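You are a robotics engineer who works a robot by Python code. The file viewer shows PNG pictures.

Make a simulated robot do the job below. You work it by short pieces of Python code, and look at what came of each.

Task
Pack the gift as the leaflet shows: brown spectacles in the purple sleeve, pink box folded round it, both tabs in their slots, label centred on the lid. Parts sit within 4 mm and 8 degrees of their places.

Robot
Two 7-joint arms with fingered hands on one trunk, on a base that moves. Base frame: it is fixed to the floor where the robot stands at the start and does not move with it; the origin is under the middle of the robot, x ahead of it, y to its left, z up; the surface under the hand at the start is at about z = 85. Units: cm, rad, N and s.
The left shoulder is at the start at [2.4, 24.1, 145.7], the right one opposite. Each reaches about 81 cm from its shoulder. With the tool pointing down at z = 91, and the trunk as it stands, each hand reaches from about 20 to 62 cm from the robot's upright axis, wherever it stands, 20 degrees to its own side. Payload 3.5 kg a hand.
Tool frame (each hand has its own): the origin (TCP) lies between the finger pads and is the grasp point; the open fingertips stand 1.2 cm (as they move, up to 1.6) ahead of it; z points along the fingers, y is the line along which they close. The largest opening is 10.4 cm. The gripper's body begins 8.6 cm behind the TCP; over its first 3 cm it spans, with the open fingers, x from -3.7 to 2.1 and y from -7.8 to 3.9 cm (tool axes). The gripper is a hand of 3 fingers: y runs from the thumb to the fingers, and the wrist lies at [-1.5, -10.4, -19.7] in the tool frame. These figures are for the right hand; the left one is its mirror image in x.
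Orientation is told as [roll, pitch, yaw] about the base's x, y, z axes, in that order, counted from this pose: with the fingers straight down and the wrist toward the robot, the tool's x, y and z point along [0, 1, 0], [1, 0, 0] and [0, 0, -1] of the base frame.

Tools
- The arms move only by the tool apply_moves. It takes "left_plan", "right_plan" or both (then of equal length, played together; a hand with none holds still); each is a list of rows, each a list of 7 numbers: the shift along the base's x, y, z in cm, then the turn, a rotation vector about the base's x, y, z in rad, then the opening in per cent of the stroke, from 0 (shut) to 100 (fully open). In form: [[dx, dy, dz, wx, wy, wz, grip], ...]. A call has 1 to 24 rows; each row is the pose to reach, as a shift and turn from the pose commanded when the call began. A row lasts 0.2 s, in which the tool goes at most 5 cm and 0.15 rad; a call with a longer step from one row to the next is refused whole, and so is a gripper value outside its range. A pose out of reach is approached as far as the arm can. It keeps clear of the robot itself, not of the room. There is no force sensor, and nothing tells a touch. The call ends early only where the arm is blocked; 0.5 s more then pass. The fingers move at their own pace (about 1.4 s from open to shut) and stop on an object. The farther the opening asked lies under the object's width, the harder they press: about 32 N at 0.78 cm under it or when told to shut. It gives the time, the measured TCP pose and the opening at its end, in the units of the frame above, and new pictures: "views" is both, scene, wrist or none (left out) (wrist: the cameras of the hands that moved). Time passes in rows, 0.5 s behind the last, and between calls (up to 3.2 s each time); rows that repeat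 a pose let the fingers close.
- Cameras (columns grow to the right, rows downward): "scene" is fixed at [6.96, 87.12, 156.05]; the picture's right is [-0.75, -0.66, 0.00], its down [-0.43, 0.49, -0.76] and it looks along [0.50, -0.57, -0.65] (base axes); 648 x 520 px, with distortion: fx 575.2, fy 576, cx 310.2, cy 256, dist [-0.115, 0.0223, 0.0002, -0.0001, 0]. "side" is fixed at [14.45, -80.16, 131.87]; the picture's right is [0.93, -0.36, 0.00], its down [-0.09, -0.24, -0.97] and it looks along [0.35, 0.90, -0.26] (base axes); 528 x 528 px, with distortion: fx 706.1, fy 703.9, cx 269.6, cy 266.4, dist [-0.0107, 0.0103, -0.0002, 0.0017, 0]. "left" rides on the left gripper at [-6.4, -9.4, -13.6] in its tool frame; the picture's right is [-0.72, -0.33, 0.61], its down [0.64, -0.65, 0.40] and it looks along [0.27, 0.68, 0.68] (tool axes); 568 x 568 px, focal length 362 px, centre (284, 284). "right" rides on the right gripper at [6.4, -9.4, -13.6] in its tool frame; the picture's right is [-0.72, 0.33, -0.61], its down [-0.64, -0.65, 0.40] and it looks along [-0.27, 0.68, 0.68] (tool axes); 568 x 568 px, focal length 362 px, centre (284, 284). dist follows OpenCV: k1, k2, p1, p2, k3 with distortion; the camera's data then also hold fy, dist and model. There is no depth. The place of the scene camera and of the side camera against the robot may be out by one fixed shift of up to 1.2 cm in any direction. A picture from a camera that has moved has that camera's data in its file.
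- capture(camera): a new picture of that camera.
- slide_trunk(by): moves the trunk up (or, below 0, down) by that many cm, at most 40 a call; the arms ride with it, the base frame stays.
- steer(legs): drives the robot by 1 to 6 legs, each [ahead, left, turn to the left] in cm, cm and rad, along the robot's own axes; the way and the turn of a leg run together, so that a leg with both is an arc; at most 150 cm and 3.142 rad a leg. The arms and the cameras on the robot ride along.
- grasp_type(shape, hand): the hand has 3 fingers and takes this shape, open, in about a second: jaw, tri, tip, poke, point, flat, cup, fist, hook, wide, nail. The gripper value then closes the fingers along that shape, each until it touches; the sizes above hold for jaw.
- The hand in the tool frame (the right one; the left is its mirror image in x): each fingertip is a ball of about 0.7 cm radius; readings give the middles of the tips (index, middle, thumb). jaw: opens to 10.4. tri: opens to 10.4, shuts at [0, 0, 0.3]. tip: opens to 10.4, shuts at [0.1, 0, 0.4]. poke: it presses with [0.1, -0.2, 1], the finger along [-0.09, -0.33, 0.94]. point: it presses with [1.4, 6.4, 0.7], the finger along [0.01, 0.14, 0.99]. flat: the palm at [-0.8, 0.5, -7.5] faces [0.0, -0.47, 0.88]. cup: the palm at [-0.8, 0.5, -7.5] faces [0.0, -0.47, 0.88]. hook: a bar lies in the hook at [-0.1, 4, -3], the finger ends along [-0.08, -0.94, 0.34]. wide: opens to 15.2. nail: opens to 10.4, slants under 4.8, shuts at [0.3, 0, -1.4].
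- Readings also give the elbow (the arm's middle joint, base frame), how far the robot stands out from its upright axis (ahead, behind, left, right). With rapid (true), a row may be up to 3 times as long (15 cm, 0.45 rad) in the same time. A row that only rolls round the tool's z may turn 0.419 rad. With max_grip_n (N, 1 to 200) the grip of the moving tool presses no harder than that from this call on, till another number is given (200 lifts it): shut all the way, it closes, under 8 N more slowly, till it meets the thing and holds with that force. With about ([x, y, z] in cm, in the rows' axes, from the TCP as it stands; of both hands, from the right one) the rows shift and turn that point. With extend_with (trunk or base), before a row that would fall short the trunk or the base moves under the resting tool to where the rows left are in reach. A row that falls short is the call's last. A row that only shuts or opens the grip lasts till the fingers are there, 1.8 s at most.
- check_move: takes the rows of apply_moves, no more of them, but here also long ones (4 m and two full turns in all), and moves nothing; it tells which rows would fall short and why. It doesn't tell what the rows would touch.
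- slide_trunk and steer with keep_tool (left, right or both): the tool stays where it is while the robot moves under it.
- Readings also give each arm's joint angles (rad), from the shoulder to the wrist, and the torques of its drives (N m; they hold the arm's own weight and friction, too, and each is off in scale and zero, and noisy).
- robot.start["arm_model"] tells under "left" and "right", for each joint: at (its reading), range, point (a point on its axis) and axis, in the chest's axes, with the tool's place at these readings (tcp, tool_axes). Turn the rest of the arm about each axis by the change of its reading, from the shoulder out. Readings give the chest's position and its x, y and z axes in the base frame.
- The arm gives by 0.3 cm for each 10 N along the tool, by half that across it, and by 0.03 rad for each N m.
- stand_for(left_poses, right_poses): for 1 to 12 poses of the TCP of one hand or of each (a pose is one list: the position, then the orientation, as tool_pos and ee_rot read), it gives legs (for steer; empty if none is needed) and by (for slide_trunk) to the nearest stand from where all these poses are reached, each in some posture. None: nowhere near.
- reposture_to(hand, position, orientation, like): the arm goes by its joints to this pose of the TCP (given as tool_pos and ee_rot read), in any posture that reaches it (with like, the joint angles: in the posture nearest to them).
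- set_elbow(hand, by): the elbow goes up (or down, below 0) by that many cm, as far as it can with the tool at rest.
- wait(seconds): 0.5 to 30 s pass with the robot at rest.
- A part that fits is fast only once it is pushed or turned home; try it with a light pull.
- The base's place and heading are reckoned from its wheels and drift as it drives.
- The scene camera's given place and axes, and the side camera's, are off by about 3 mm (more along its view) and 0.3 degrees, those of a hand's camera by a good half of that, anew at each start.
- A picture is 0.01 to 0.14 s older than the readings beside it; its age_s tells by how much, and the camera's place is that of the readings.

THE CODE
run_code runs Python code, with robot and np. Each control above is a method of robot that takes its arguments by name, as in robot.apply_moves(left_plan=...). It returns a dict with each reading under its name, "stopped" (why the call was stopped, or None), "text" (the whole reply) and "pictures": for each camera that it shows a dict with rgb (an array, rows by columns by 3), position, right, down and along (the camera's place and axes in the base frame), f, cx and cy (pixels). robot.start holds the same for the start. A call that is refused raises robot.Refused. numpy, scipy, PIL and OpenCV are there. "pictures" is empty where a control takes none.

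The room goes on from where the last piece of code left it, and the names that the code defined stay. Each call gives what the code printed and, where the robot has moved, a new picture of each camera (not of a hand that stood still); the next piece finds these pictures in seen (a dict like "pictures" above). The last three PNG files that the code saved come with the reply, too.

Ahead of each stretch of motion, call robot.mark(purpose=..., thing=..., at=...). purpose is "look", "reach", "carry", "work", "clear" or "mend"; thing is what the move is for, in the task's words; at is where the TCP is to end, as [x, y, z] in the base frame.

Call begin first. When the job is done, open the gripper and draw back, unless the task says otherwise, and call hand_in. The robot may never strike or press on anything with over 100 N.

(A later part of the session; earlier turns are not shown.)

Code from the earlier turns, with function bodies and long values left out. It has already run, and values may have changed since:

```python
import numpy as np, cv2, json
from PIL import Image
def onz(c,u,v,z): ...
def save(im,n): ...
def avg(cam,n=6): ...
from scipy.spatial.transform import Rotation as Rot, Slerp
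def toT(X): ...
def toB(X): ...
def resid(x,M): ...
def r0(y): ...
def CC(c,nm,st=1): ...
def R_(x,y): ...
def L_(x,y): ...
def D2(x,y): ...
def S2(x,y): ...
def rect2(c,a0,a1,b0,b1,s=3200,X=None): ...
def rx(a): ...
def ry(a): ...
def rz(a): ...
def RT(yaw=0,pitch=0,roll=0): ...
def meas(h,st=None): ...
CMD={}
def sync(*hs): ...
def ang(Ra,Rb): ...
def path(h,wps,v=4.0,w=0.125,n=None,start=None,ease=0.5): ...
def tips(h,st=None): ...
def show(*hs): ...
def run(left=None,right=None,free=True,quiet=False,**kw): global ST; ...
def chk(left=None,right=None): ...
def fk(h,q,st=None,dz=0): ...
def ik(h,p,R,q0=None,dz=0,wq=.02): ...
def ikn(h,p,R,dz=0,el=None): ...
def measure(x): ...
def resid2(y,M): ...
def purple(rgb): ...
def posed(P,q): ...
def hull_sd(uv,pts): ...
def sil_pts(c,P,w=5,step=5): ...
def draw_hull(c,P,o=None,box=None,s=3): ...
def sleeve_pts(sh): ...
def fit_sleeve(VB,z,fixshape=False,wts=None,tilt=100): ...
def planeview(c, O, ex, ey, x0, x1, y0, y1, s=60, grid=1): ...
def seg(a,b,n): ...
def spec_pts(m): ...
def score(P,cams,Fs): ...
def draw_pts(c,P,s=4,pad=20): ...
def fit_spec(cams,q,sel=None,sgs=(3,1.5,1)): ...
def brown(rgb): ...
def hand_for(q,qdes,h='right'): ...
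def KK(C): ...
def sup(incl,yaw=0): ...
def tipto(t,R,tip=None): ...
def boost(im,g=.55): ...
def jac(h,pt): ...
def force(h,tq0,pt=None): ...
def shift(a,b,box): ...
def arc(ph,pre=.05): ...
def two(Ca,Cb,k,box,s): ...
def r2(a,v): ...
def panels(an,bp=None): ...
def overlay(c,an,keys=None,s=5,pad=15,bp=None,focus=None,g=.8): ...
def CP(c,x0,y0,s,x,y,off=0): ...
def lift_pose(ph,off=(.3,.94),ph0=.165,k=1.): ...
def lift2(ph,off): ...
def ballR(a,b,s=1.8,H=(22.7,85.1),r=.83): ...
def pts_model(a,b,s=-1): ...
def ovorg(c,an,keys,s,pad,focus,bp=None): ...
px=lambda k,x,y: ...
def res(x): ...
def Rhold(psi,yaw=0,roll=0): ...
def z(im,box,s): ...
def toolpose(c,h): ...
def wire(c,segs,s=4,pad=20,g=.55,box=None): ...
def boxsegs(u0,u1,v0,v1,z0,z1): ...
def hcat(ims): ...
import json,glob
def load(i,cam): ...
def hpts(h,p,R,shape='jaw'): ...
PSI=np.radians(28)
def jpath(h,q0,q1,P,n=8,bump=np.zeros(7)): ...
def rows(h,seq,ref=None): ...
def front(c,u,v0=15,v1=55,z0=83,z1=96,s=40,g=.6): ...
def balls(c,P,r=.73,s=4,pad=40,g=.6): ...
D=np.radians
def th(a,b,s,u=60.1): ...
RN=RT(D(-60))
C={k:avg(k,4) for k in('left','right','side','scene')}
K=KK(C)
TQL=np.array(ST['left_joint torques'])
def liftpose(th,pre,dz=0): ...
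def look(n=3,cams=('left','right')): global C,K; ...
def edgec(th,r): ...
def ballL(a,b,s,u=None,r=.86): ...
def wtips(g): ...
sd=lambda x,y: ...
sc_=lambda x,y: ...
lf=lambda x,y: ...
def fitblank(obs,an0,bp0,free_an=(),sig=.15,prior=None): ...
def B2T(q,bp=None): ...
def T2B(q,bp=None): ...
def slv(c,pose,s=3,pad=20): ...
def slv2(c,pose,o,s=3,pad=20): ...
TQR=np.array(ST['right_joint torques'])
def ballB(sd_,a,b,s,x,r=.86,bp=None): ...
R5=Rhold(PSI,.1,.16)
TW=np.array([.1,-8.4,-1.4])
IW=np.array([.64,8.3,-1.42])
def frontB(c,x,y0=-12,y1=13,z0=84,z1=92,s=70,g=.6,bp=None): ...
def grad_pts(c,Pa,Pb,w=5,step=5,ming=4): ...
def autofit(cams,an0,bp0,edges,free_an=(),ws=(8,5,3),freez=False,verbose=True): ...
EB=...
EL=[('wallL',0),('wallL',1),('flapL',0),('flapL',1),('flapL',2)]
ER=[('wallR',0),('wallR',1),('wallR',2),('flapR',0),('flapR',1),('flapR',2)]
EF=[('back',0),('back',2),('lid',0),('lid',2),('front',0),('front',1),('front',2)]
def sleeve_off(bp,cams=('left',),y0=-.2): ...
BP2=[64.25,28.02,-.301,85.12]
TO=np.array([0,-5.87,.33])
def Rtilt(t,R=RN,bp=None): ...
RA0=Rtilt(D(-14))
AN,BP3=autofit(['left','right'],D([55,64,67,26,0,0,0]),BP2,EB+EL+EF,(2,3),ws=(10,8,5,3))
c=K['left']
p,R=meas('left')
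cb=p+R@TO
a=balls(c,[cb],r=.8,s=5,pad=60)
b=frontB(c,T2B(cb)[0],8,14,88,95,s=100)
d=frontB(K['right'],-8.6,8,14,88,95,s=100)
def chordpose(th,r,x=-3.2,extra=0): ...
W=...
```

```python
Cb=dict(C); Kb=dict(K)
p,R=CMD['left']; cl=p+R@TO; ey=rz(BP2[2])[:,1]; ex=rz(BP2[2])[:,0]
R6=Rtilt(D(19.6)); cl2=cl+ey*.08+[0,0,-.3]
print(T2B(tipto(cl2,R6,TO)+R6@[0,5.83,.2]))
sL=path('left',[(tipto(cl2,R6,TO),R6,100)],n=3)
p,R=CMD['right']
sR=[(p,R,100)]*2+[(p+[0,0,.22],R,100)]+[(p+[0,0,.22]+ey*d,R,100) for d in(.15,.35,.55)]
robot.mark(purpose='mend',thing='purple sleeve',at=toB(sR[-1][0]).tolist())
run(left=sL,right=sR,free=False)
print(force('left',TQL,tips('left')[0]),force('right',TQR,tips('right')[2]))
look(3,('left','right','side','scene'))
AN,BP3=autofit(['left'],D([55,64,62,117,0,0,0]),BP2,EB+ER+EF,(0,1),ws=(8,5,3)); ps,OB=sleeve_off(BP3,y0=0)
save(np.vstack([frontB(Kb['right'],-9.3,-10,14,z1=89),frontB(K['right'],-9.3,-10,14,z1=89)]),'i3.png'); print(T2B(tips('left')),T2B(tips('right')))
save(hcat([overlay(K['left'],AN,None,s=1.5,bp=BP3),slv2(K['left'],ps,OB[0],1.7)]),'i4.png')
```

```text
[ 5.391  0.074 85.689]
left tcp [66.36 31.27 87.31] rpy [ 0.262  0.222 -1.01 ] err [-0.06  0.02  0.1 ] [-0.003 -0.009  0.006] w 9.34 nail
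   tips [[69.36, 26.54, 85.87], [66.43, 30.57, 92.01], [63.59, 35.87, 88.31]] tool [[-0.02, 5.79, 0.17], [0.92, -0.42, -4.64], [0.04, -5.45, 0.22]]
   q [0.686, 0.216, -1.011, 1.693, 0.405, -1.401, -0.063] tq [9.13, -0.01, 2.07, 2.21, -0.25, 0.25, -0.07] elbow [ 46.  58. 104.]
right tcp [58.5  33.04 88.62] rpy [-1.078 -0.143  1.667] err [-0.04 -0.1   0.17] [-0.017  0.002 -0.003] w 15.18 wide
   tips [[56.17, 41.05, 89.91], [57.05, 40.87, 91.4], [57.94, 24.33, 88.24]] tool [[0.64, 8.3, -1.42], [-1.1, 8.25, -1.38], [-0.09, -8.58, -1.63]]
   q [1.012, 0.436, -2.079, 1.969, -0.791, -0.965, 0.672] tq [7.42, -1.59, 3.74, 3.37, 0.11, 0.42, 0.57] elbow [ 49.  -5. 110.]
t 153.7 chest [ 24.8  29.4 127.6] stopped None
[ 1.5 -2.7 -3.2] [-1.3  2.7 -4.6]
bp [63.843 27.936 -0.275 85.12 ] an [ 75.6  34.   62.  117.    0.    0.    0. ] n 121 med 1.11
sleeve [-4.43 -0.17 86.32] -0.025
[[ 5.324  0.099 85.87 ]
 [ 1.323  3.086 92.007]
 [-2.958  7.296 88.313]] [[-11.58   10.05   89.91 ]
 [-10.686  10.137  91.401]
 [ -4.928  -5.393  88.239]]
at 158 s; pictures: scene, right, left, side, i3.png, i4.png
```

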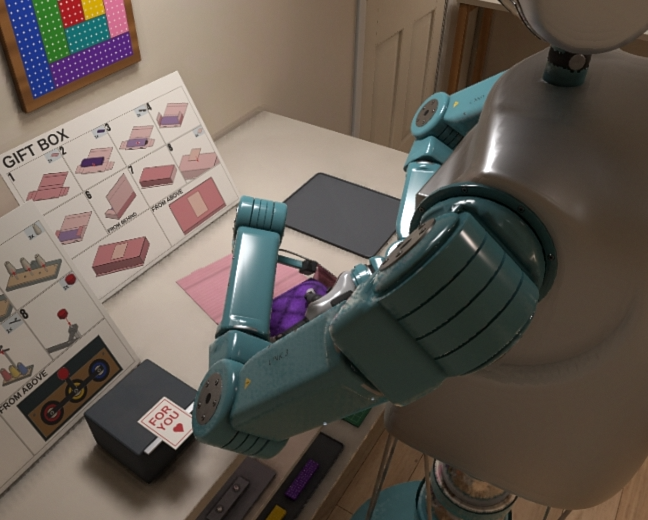

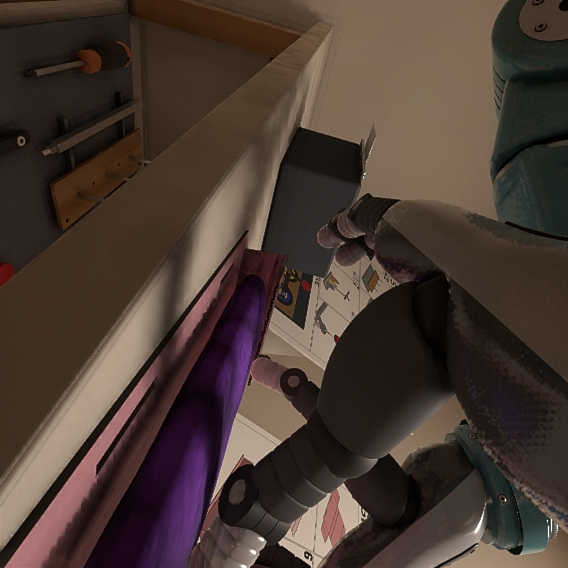

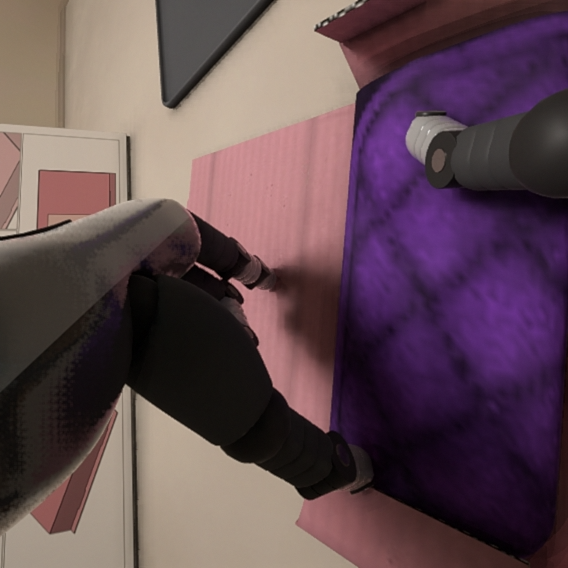

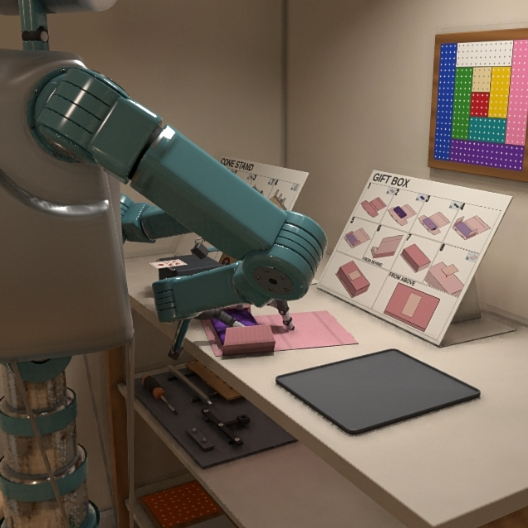

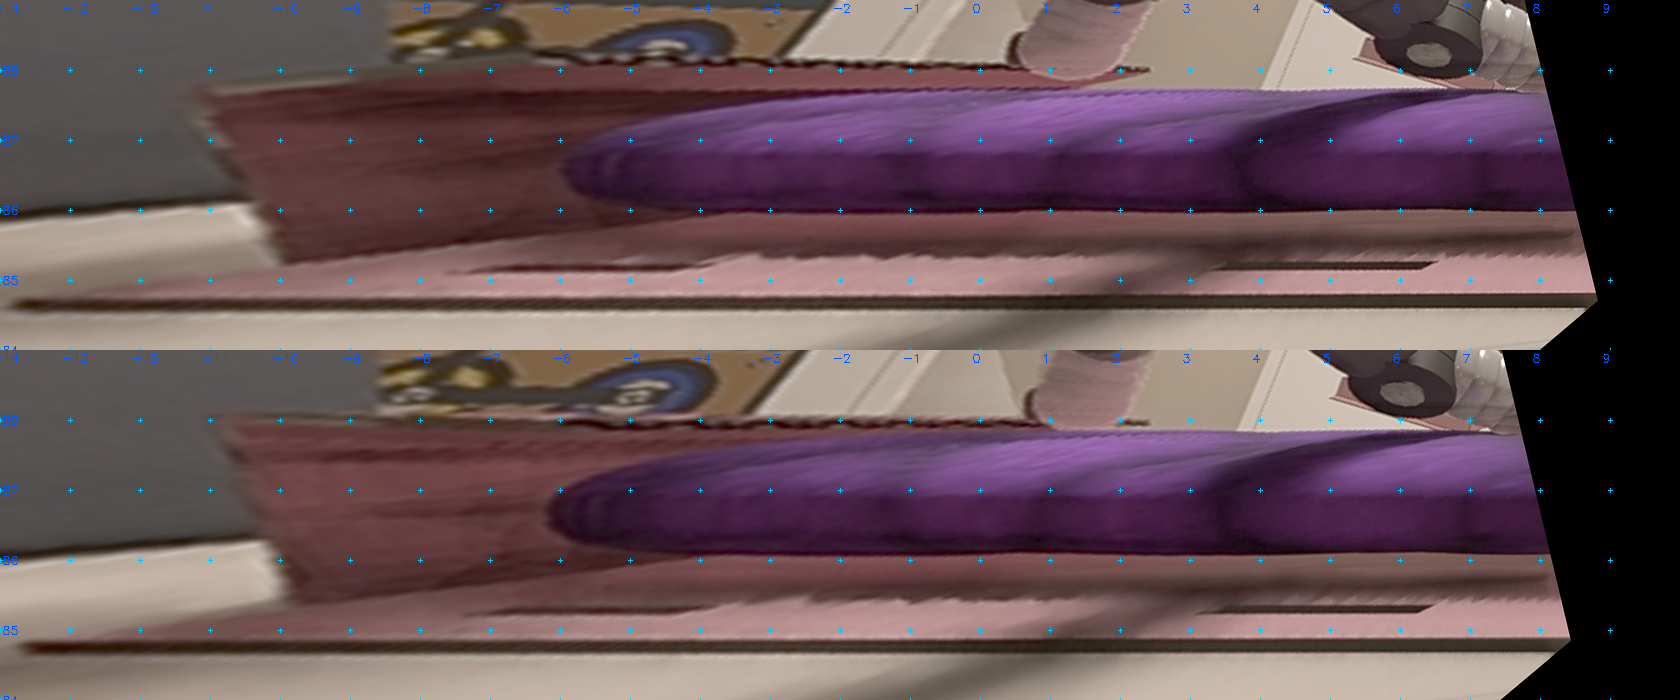

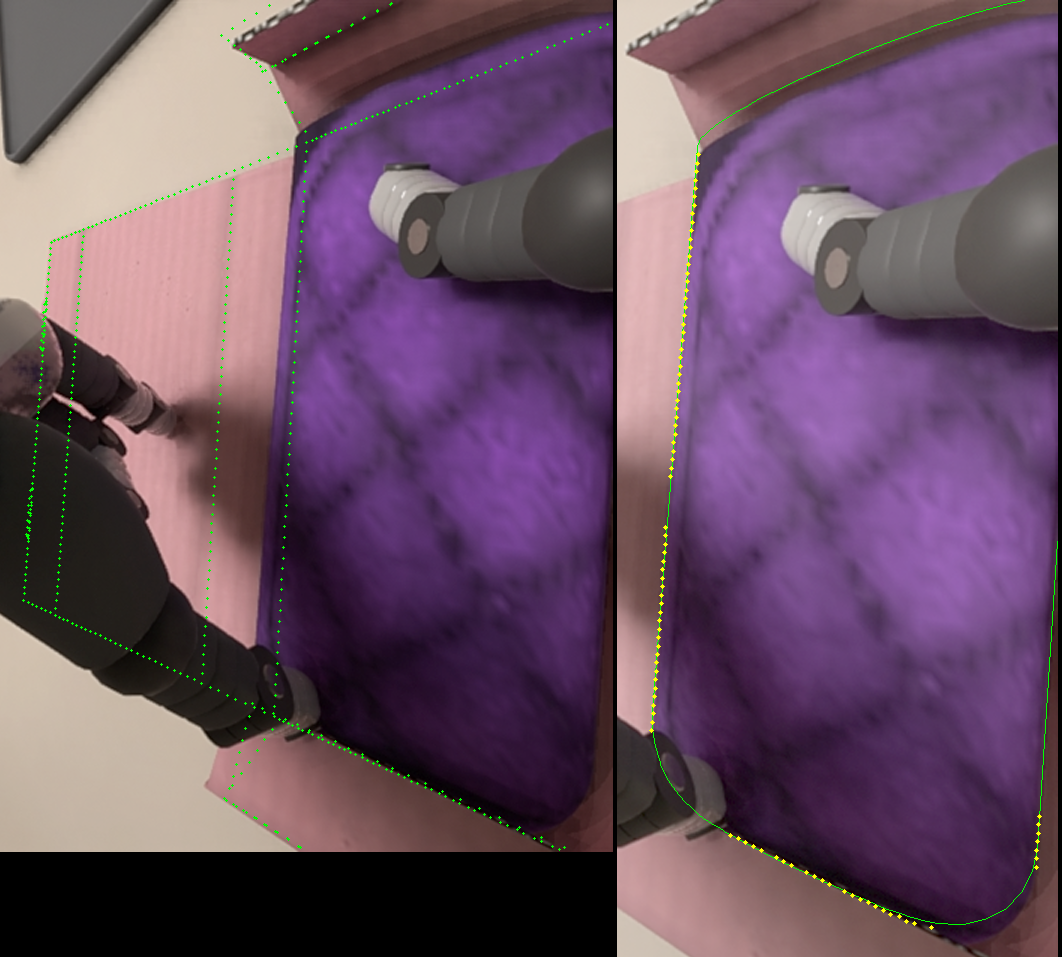

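```python
PIV=np.array([-3.0,6.5,0]); pv=B2T(PIV)
def bprot(yaw):
    o=pv-rz(yaw)@PIV; return [o[0],o[1],yaw,85.12]
print(bprot(0))
def pushpt(yaw,gap=0): return B2T([-9.42-.85-gap,-10.4,86.3],bprot(yaw))
for psi,yaw in((28,.1),(38,.15),(45,.15),(45,.3)):
    Rp=Rhold(D(psi),yaw,.16); p,R=CMD['right']; t0=p+R@TW
    W=[(tipto(t0+[-.5,0,1.0],R,TW),R,100),(tipto(B2T([-10.3,-7.8,89.0]),Rp,TW),Rp,100),(tipto(pushpt(-.301,.5)+[0,0,.8],Rp,TW),Rp,100),(tipto(pushpt(-.301,.3),Rp,TW),Rp,100)]+[(tipto(pushpt(y),Rp,TW),Rp,100) for y in(-.2,-.1,0)]
    print(psi,yaw,pushpt(-.301,.3).round(1),pushpt(0).round(1),hpts('right',*W[3][:2])[:2].round(1).tolist(),(W[3][0]+Rp@IW).round(1),(W[-1][0]+Rp@IW).round(1)); chk(right=[w[:3] for w in W])
```

```text
[np.float64(66.31196859510251), np.float64(28.61718937914341), 0, 85.12]
28 0.1 [51.1 21.2 86.3] [56.  18.2 86.3] [[37.5, 18.8, 86.3], [36.1, 16.1, 95.9]] [49.1 37.7 88.5] [54.1 34.7 88.5]
every row is in reach
right fingertips at the last pose, as now bent (base frame): [[48.2, 42.4, 88.6], [49.2, 42.4, 90.0], [52.4, 26.3, 86.5]]
38 0.15 [51.1 21.2 86.3] [56.  18.2 86.3] [[37.9, 17.8, 88.7], [38.4, 15.3, 98.3]] [48.3 37.5 88.6] [53.2 34.5 88.6]
every row is in reach
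right fingertips at the last pose, as now bent (base frame): [[47.4, 42.1, 88.6], [48.6, 42.3, 89.8], [52.5, 26.3, 86.5]]
45 0.15 [51.1 21.2 86.3] [56.  18.2 86.3] [[38.4, 17.6, 90.3], [40.0, 15.3, 99.9]] [48.2 37.5 88.6] [53.2 34.5 88.6]
every row is in reach
right fingertips at the last pose, as now bent (base frame): [[47.3, 42.1, 88.7], [48.7, 42.3, 89.7], [52.5, 26.3, 86.6]]
45 0.3 [51.1 21.2 86.3] [56.  18.2 86.3] [[39.1, 15.8, 90.3], [41.0, 13.7, 99.9]] [45.8 36.9 88.6] [50.8 33.9 88.6]
every row is in reach
right fingertips at the last pose, as now bent (base frame): [[45.0, 41.1, 88.7], [46.3, 41.6, 89.7], [52.6, 26.2, 86.6]]
at 161 s; pictures: scene, side
```

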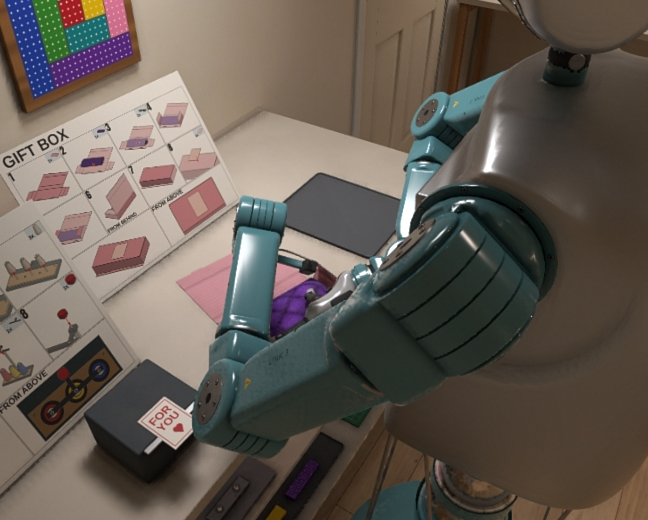

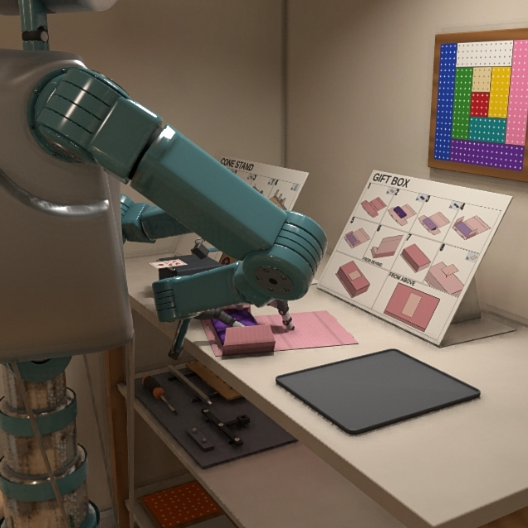

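```python
R7=Rtilt(D(4)); 
sL=path('left',[(tipto(B2T([-3.05,7.15,88.6]),Rtilt(D(14)),TO),Rtilt(D(14)),100,.4),(tipto(B2T([-3.05,6.6,88.65]),Rtilt(D(7)),TO),Rtilt(D(7)),100,.5),(tipto(B2T([-3.05,6.5,88.2]),R7,TO),R7,100,.3)],ease=0)
p,R=CMD['right']; t0=p+R@TW
W=[(tipto(t0+[-.3,0,.9],R5,TW),R5,100,.8),(tipto(B2T([-9.8,-7.3,89.1]),R5,TW),R5,100,2.5),(tipto(pushpt(-.301,.7)+[0,0,1.0],R5,TW),R5,100,2),(tipto(pushpt(-.301,.45),R5,TW),R5,100,1)]
sR=[(p,R,100)]*(len(sL)-1)+path('right',W)
robot.mark(purpose='mend',thing='pink box',at=toB(sR[-1][0]).tolist())
run(left=sL,right=sR,free=('right',))
print(force('left',TQL,tips('left')[2]))
look(3,('left','right','side','scene'))
AN,BP3=autofit(['left','side','scene'],D([55,64,88,97,0,0,0]),BP2,EB+ER+EF,(0,1),ws=(8,5,3))
print(T2B(tips('left')),T2B(tips('right')))
save(hcat([overlay(K['left'],AN,None,s=1.5,bp=BP3),overlay(K['side'],AN,None,s=5,bp=BP3)]),'i4.png')
```

```text
left tcp [66.24 30.04 88.23] rpy [ 0.05   0.055 -1.042] err [ 0.05  0.   -0.02] [0.006 0.005 0.004] w 9.31 nail
   tips [[69.22, 24.99, 87.71], [66.75, 30.52, 92.93], [63.39, 34.68, 88.43]] tool [[0.02, 5.88, 0.2], [0.92, -0.42, -4.64], [-0.13, -5.45, 0.09]]
   q [0.635, 0.271, -0.878, 1.703, 0.632, -1.251, -0.127] tq [9.64, -0.32, 2.03, 2.89, 0.04, 0.56, 0.0] elbow [ 44.  59. 103.]
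right tcp [51.36 29.83 87.12] rpy [-1.08  -0.164  1.671] err [-0.    0.09  0.04] [0.004 0.002 0.001] w 15.18 wide
   tips [[49.0, 37.8, 88.58], [49.88, 37.59, 90.07], [50.84, 21.34, 86.39]] tool [[0.64, 8.3, -1.42], [-1.1, 8.25, -1.38], [0.07, -8.4, -1.52]]
   q [0.885, 0.518, -2.185, 2.07, -0.993, -1.087, 0.672] tq [6.47, 0.59, 3.74, 4.82, -0.61, -0.17, 0.11] elbow [ 45.  -8. 107.]
t 163.9 chest [ 24.9  29.5 127.6] stopped None
[ 0.7 -3.4 -1.8]
bp [64.456 28.129 -0.307 85.12 ] an [53.7 61.5 88.  97.   0.   0.   0. ] n 346 med 0.68
[[ 5.649 -1.416 87.708]
 [ 1.649  3.134 92.926]
 [-2.799  6.103 88.433]] [[-17.464   4.823  88.579]
 [-16.561   4.884  90.066]
 [-10.829 -10.356  86.394]]
at 168 s; pictures: scene, right, left, side, i4.png
```

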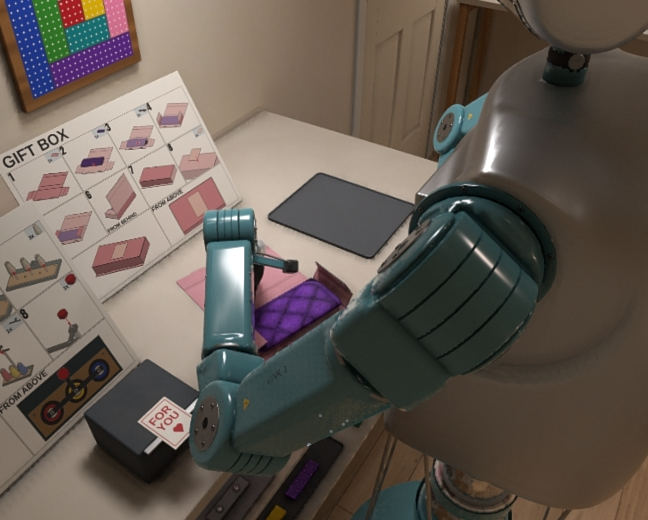

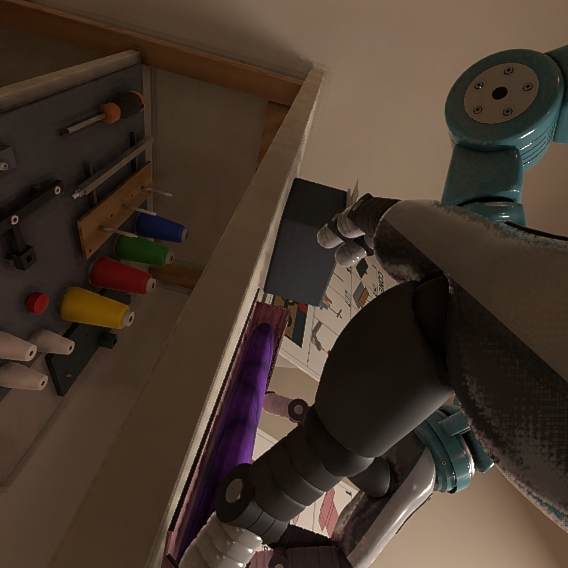

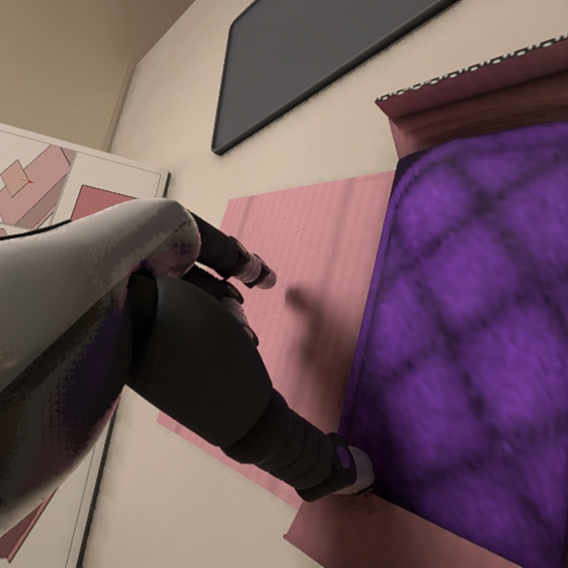

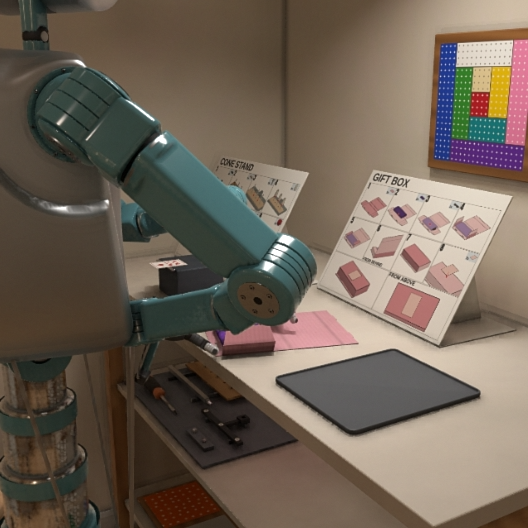

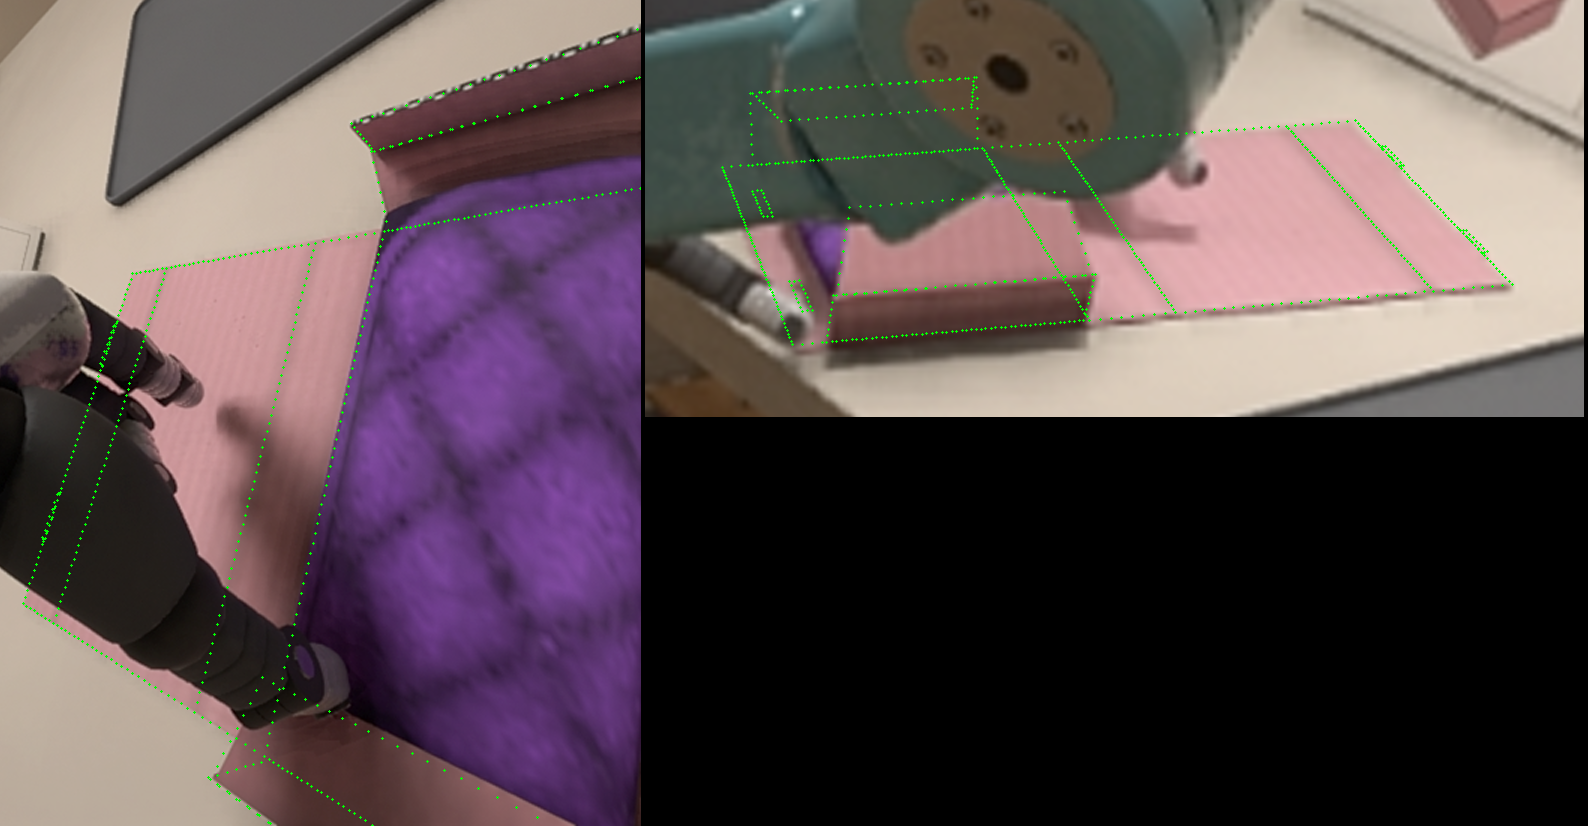

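```python
BP2=[64.3,28.05,-.303,85.12]; PIV=np.array([-2.9,6.6,0]); pv=B2T(PIV); TW=np.array([.07,-8.45,-1.4])
p,R=CMD['left']; sL=[(p+[0,0,-.12],R,100)]
W=[(tipto(pushpt(y,g),R5,TW),R5,100,v) for y,g,v in((-.303,0,.5),(-.24,0,.8),(-.16,0,1.0),(-.08,0,1.0),(0,0,.7))]
s1=path('right',W,ease=0); bpn=bprot(0); print(bpn)
W=[(tipto(B2T([-11.0,-10.9,86.9],bpn),R5,TW),R5,100,.9),(tipto(B2T([-10.6,-12.6,89.3],bpn),R5,TW),R5,100,2),(tipto(B2T([-7.9,-12.3,90.4],bpn),R5,TW),R5,100,1.6)]
s2=path('right',W,start=s1[-1])
robot.mark(purpose='mend',thing='pink box',at=toB(s2[-1][0]).tolist())
run(left=sL,right=s1+s2,free=('right',))
print(force('left',TQL,tips('left')[2]))
look(4,('left','right','side','scene'))
AN,BP3=autofit(['left','side','scene'],D([55,64,88,97,0,0,0]),bpn,EB+ER+EF,(0,1),ws=(16,10,6,3))
print(T2B(tips('left'),BP3),T2B(tips('right'),BP3))
save(hcat([overlay(K['left'],AN,None,s=1.5,bp=BP3),overlay(K['side'],AN,None,s=4,bp=BP3),overlay(K['right'],AN,None,s=1.5,bp=BP3)]),'i4.png')
```

```text
[np.float64(66.40144789174148), np.float64(28.614657321211943), 0, 85.12]
left tcp [66.38 30.13 88.24] rpy [ 0.052  0.054 -1.044] err [0.18 0.09 0.11] [0.006 0.003 0.002] w 9.22 nail
   tips [[69.35, 25.08, 87.72], [66.88, 30.61, 92.94], [63.53, 34.77, 88.44]] tool [[0.02, 5.88, 0.2], [0.92, -0.42, -4.64], [-0.13, -5.45, 0.09]]
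   q [0.637, 0.271, -0.878, 1.702, 0.634, -1.251, -0.131] tq [8.09, -0.26, 1.55, 2.73, 0.45, 0.17, 0.13] elbow [ 44.  59. 103.]
right tcp [58.88 24.85 91.24] rpy [-1.083 -0.154  1.671] err [-0.04  0.01  0.08] [-0.006 -0.001  0.   ] w 15.18 wide
   tips [[56.5, 32.81, 92.71], [57.39, 32.64, 94.1], [58.36, 16.35, 90.59]] tool [[0.56, 8.29, -1.49], [-1.1, 8.25, -1.38], [0.07, -8.4, -1.52]]
   q [1.07, 0.744, -2.096, 2.152, -0.923, -0.845, 0.735] tq [7.71, 1.0, 4.5, 4.09, -0.41, -0.43, 0.06] elbow [ 46. -13. 113.]
t 172.4 chest [ 25.   29.5 127.6] stopped None
[-1.9 -3.1 -2.6]
bp [66.262 28.512 -0.038 85.12 ] an [45.8 60.9 88.  97.   0.   0.   0. ] n 473 med 0.58
[[ 3.217 -3.314 87.724]
 [ 0.537  2.124 92.937]
 [-2.968  6.154 88.438]] [[ -9.921   3.925  92.713]
 [ -9.019   3.791  94.105]
 [ -7.437 -12.45   90.594]]
at 178 s; pictures: scene, right, side, i4.png
```

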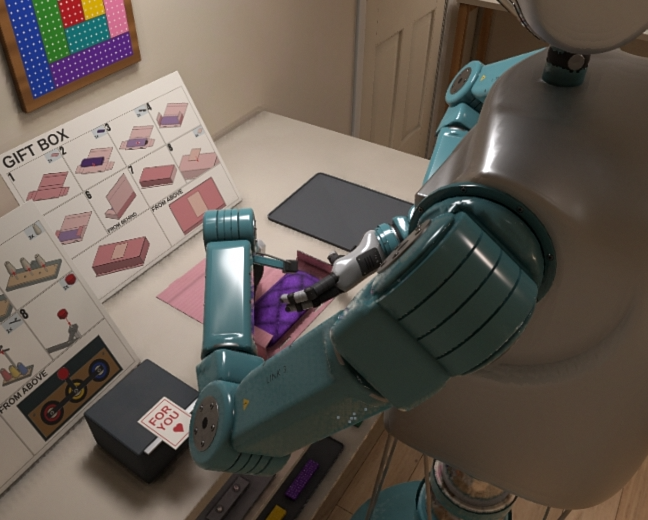

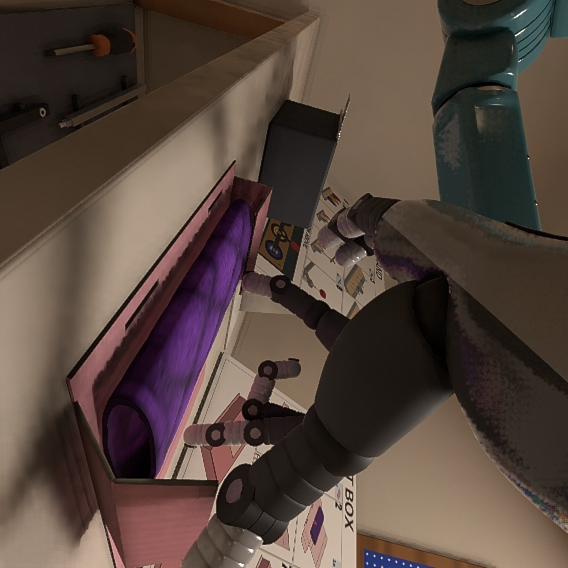

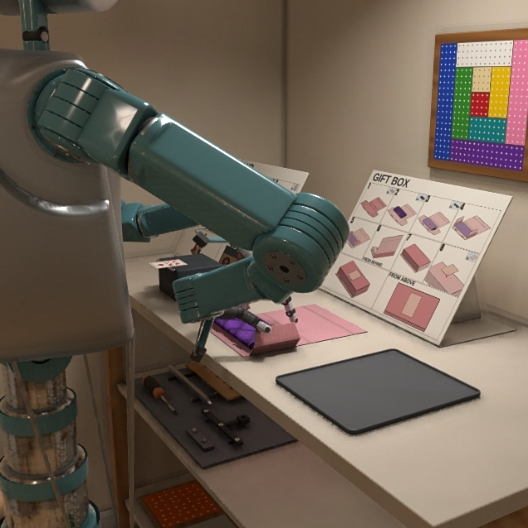

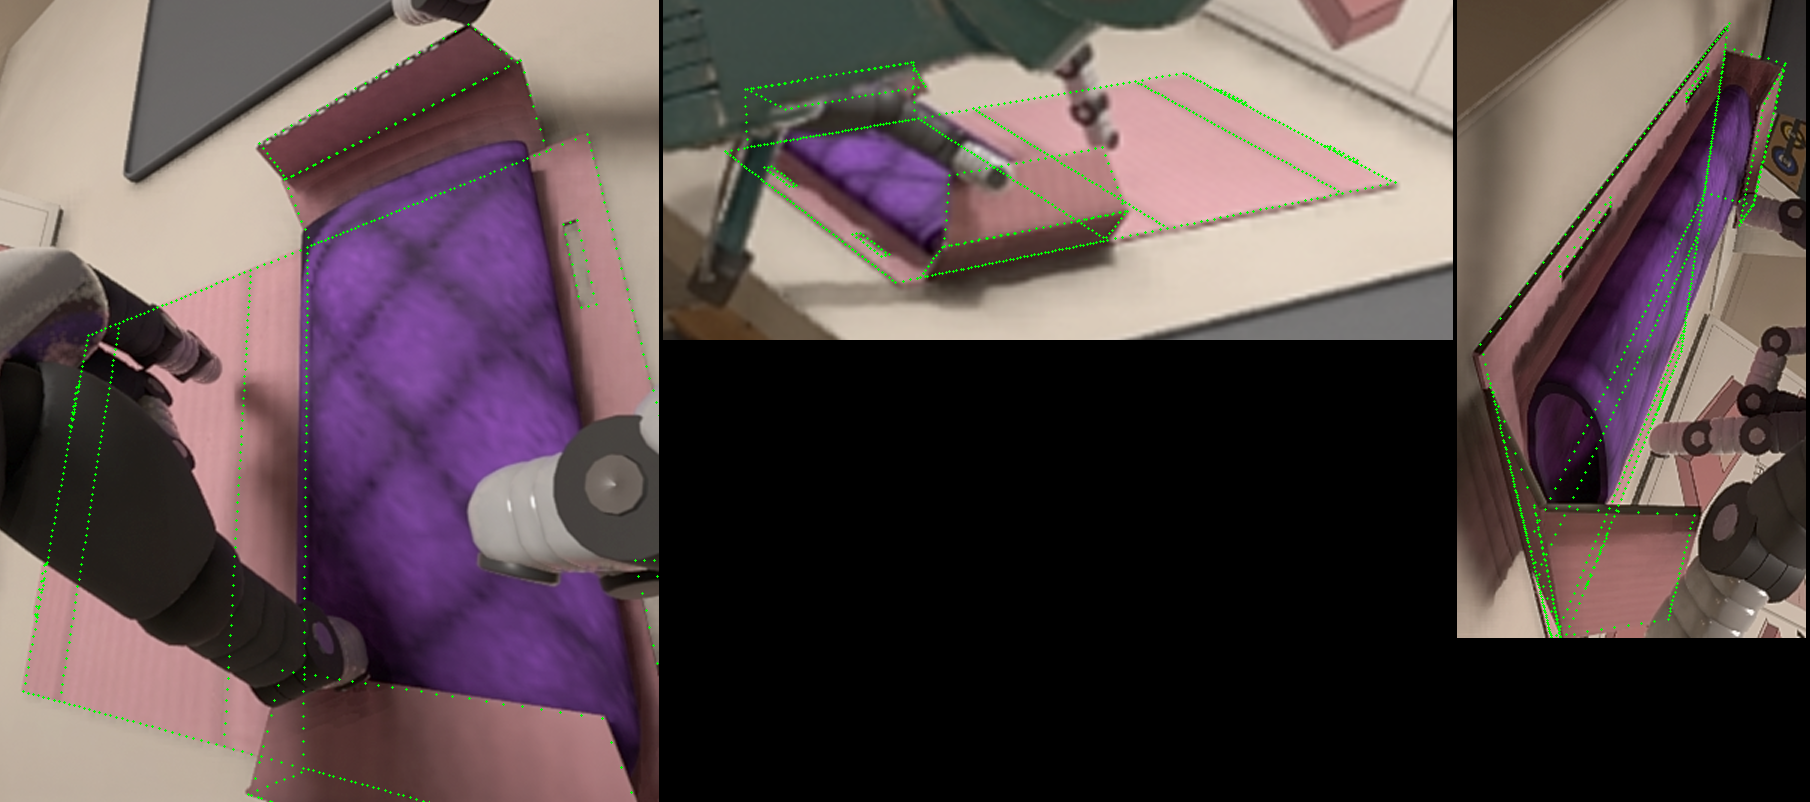

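```python
for cam in('left','right'):
    an_,bp_=autofit([cam],AN,BP3,EB+ER+EF+EL,(0,1,2,3),ws=(6,4,3),freez=True); ps,OB=sleeve_off(bp_,(cam,),y0=0)
    if cam=='left': a=slv2(K[cam],ps,OB[0],2)
    else: b=slv2(K[cam],ps,OB[0],2.5)
save(hcat([a,b]),'j1.png'); save(frontB(K['right'],-9.2,-13,12,z1=92,bp=BP3),'j2.png'); print(T2B(K['right']['position'],BP3))
```

```text
bp [66.259 28.52  -0.04  85.194] an [54.6 53.7 89.7 95.6  0.   0.   0. ] n 289 med 0.61
sleeve [-4.81 -0.04 86.39] 0.002
bp [66.124 28.172 -0.055 85.151] an [50.2 58.7 92.4 95.5  0.   0.   0. ] n 281 med 0.92
sleeve [-4.62  0.25 86.35] 0.028
[-20.743 -15.474  90.332]
at 178 s; pictures: j1.png, j2.png
```

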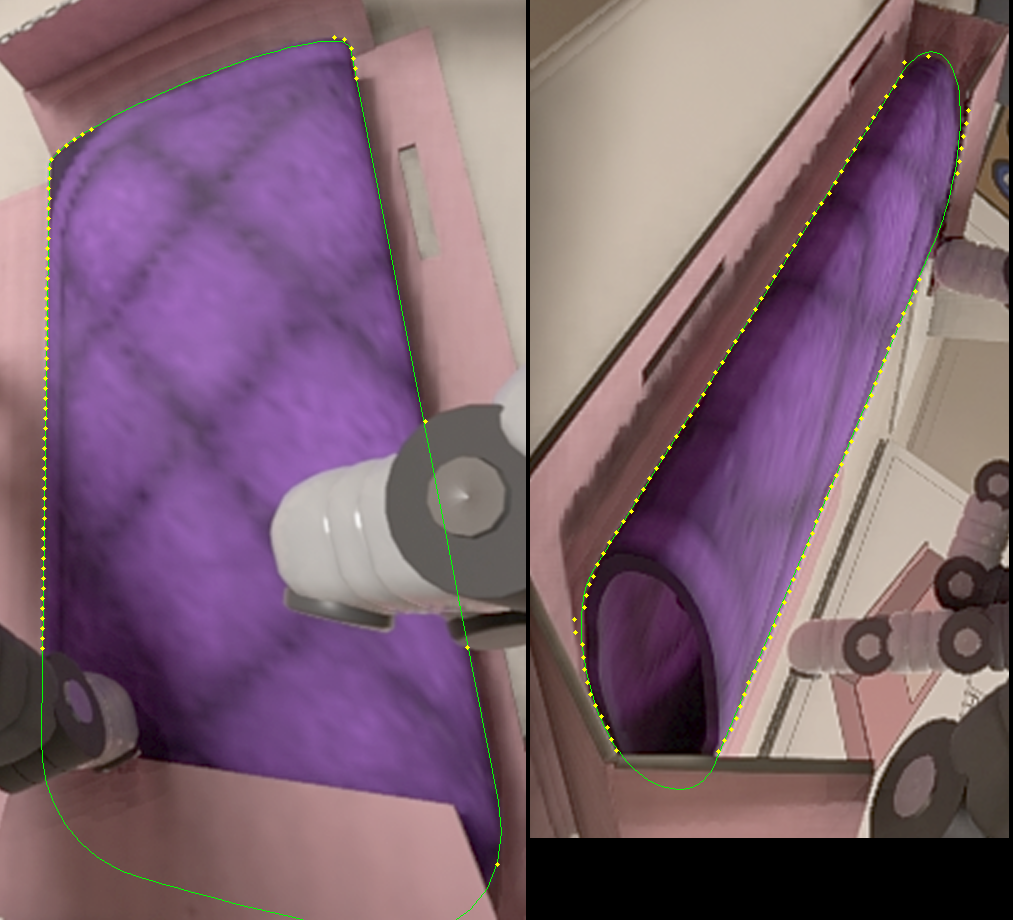

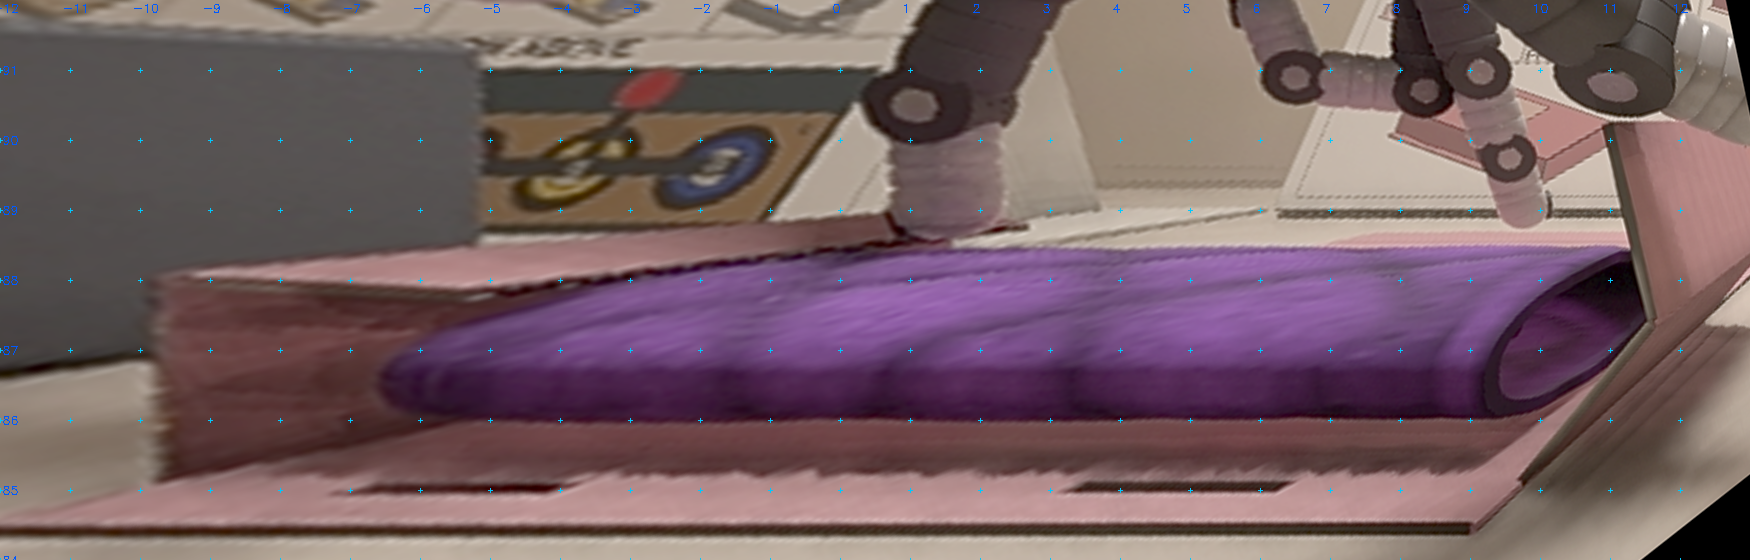

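```python
cnow=avg('right',16); kn=KK({'right':cnow})['right']
def mouthview(c,bp,yoff=0,s=110,g=.4):
    c=dict(c); c['rgb']=boost(c['rgb'],g); return planeview(c,B2T([0,-8.89+yoff,0],bp),rz(bp[2])[:,0],(0,0,1),-10,0,84.5,88.5,s=s)
L=[]
for f in sorted(glob.glob('pics/*_right.json')): L.append((f,json.load(open(f))))
old=[(f,j) for f,j in L if abs(toT(j['position'])[0]-44.9)<.3 and abs(toT(j['position'])[1]-13.3)<.3]; print([f for f,j in old])
def ld(fj):
    c={k:(np.array(v) if isinstance(v,list) and k!='dist' else v) for k,v in fj[0][1].items()}; c['rgb']=np.mean([np.array(Image.open(f[:-4]+'png').convert('RGB')).astype(float) for f,j in fj],0).astype(np.uint8); return KK({'right':c})['right']
ko=ld(old[:6]); bpo=[67.25,32.35,0,85.12]
print(T2B(ko['position'],bpo),T2B(kn['position'],BP3))
save(np.vstack([mouthview(ko,bpo,.2),mouthview(kn,BP3)]),'j3.png')
```

```text
['pics/609_right.json', 'pics/610_right.json', 'pics/611_right.json', 'pics/612_right.json', 'pics/613_right.json', 'pics/614_right.json', 'pics/615_right.json', 'pics/616_right.json']
[-22.353 -19.069  90.245] [-20.743 -15.474  90.332]
at 184 s; pictures: j3.png
```

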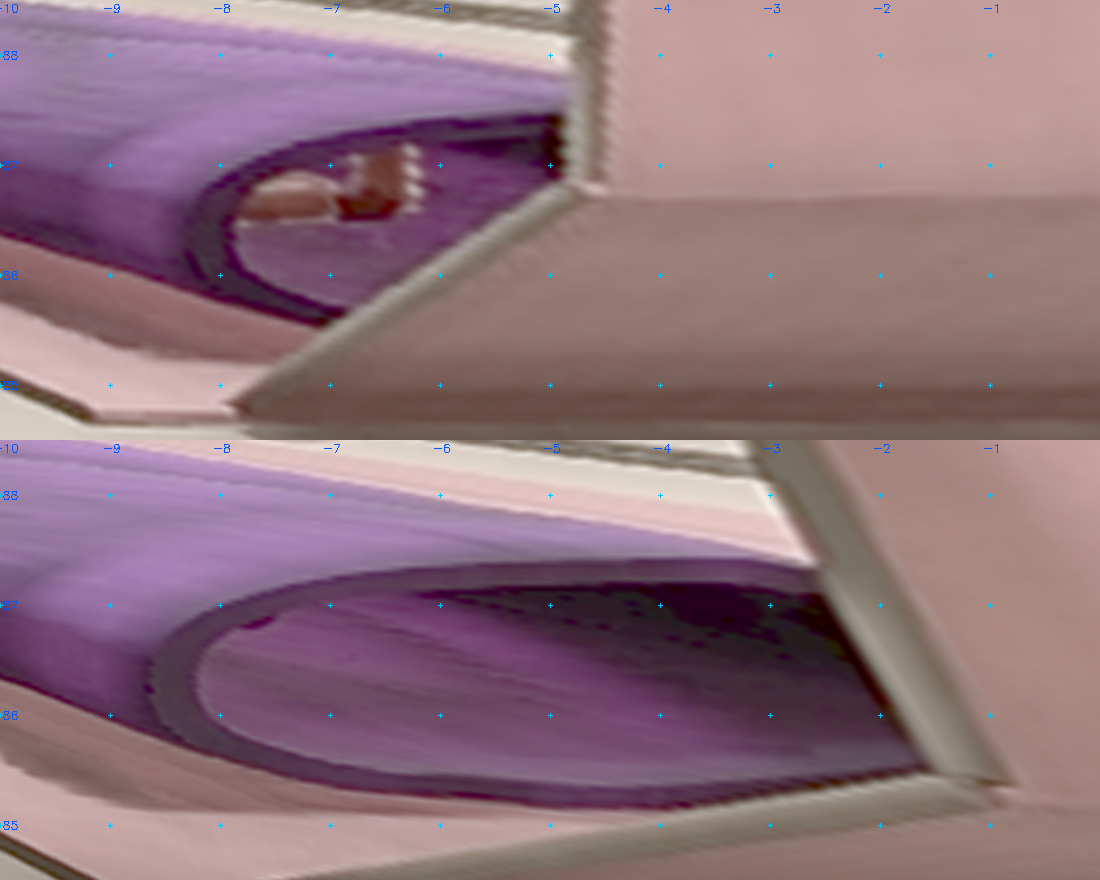

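```python
BP2=[66.25,28.5,-.039,85.12]; yb=BP2[2]
spec=[((52,53,2.3),.1,.16,0,.8),((66,62,2.0),.08,.15,0,.9),((81,74,1.6),.05,.14,0,.9),((92,87,1.3),.02,.12,-.15,.7),((104,80,1.25),0,.11,-.3,.4),((96,88,1.25),yb,.08,-.3,.4),((88,96,1.25),yb,.05,-.35,.3),((88,96,1.25),yb,.022,-.42,.3)]
W=[]
for q,yw,rl,dz,v in spec:
    R=Rhold(PSI,yw,rl); t=ballB(-1,*q,-7.5)+[0,0,dz]; W.append((tipto(t,R,TW),R,100,v)); print(T2B(t).round(2),T2B(W[-1][0]+R@IW).round(2))
robot.mark(purpose='work',thing='top flaps of the pink box',at=toB(W[-1][0]).tolist())
run(right=path('right',W,ease=0,w=.04),free=False); show('left')
print(force('right',TQR,tips('right')[[0,2]].mean(0)))
look(4,('left','right','side','scene'))
AN,BP3=autofit(['left','side','scene'],D([88,96,90,95,0,0,0]),BP2,EB+ER+EF+EL,(0,1,2,3),ws=(8,5,3))
print(T2B(tips('left'),BP3),T2B(tips('right'),BP3))
save(hcat([overlay(K['left'],AN,None,s=1.5,bp=BP3),overlay(K['side'],AN,None,s=4,bp=BP3),overlay(K['right'],AN,None,s=1.5,bp=BP3)]),'i4.png')
```

```text
[ -7.5  -11.63  89.91] [-10.08   4.78  92.09]
[ -7.5  -10.22  89.95] [-9.76  6.27 91.96]
[-7.5  -8.93 89.52] [-9.26  7.63 91.37]
[-7.5  -8.16 88.83] [-8.77  8.48 90.35]
[-7.5  -7.52 88.48] [-8.44  9.16 89.83]
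[-7.5  -7.93 88.55] [-7.79  8.81 89.4 ]
[-7.5  -8.35 88.52] [-7.79  8.41 88.86]
[-7.5  -8.35 88.45] [-7.79  8.41 88.32]
right tcp [60.02 28.7  88.07] rpy [-1.084 -0.025  1.533] err [-0.   -0.15  0.03] [ 0.003 -0.002  0.001] w 15.18 wide
   tips [[58.85, 37.03, 88.65], [59.63, 36.93, 89.89], [58.3, 20.47, 88.67]] tool [[0.37, 8.29, -1.49], [-1.1, 8.25, -1.38], [-0.05, -8.27, -1.62]]
   q [0.995, 0.483, -2.046, 2.018, -0.663, -1.089, 0.517] tq [7.02, 0.71, 2.93, 3.03, 0.15, 0.17, 0.24] elbow [ 48.  -6. 109.]
t 187.8 chest [ 25.   29.6 127.6] stopped None
left tcp [66.36 30.13 88.24] rpy [ 0.052  0.054 -1.045] err [0.16 0.1  0.11] [0.006 0.003 0.001] w 9.22 nail
   tips [[69.33, 25.08, 87.72], [66.86, 30.62, 92.94], [63.52, 34.78, 88.44]] tool [[0.02, 5.88, 0.2], [0.92, -0.42, -4.64], [-0.13, -5.45, 0.09]]
   q [0.637, 0.271, -0.878, 1.703, 0.634, -1.253, -0.131] tq [8.29, -0.23, 1.7, 2.82, 0.58, 0.18, 0.13] elbow [ 45.  59. 103.]
t 187.8 chest [ 25.   29.6 127.6] stopped None
[-2.8 -1.3 -3.5]
bp [66.241 28.518 -0.037 85.12 ] an [ 82.  107.2  89.3  92.    0.    0.    0. ] n 525 med 0.67
[[ 3.211 -3.322 87.724]
 [ 0.54   2.12  92.937]
 [-2.958  6.156 88.438]] [[-7.708  8.23  88.647]
 [-6.923  8.159 89.894]
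 [-7.632 -8.336 88.665]]
at 193 s; pictures: scene, right, side, i4.png
```

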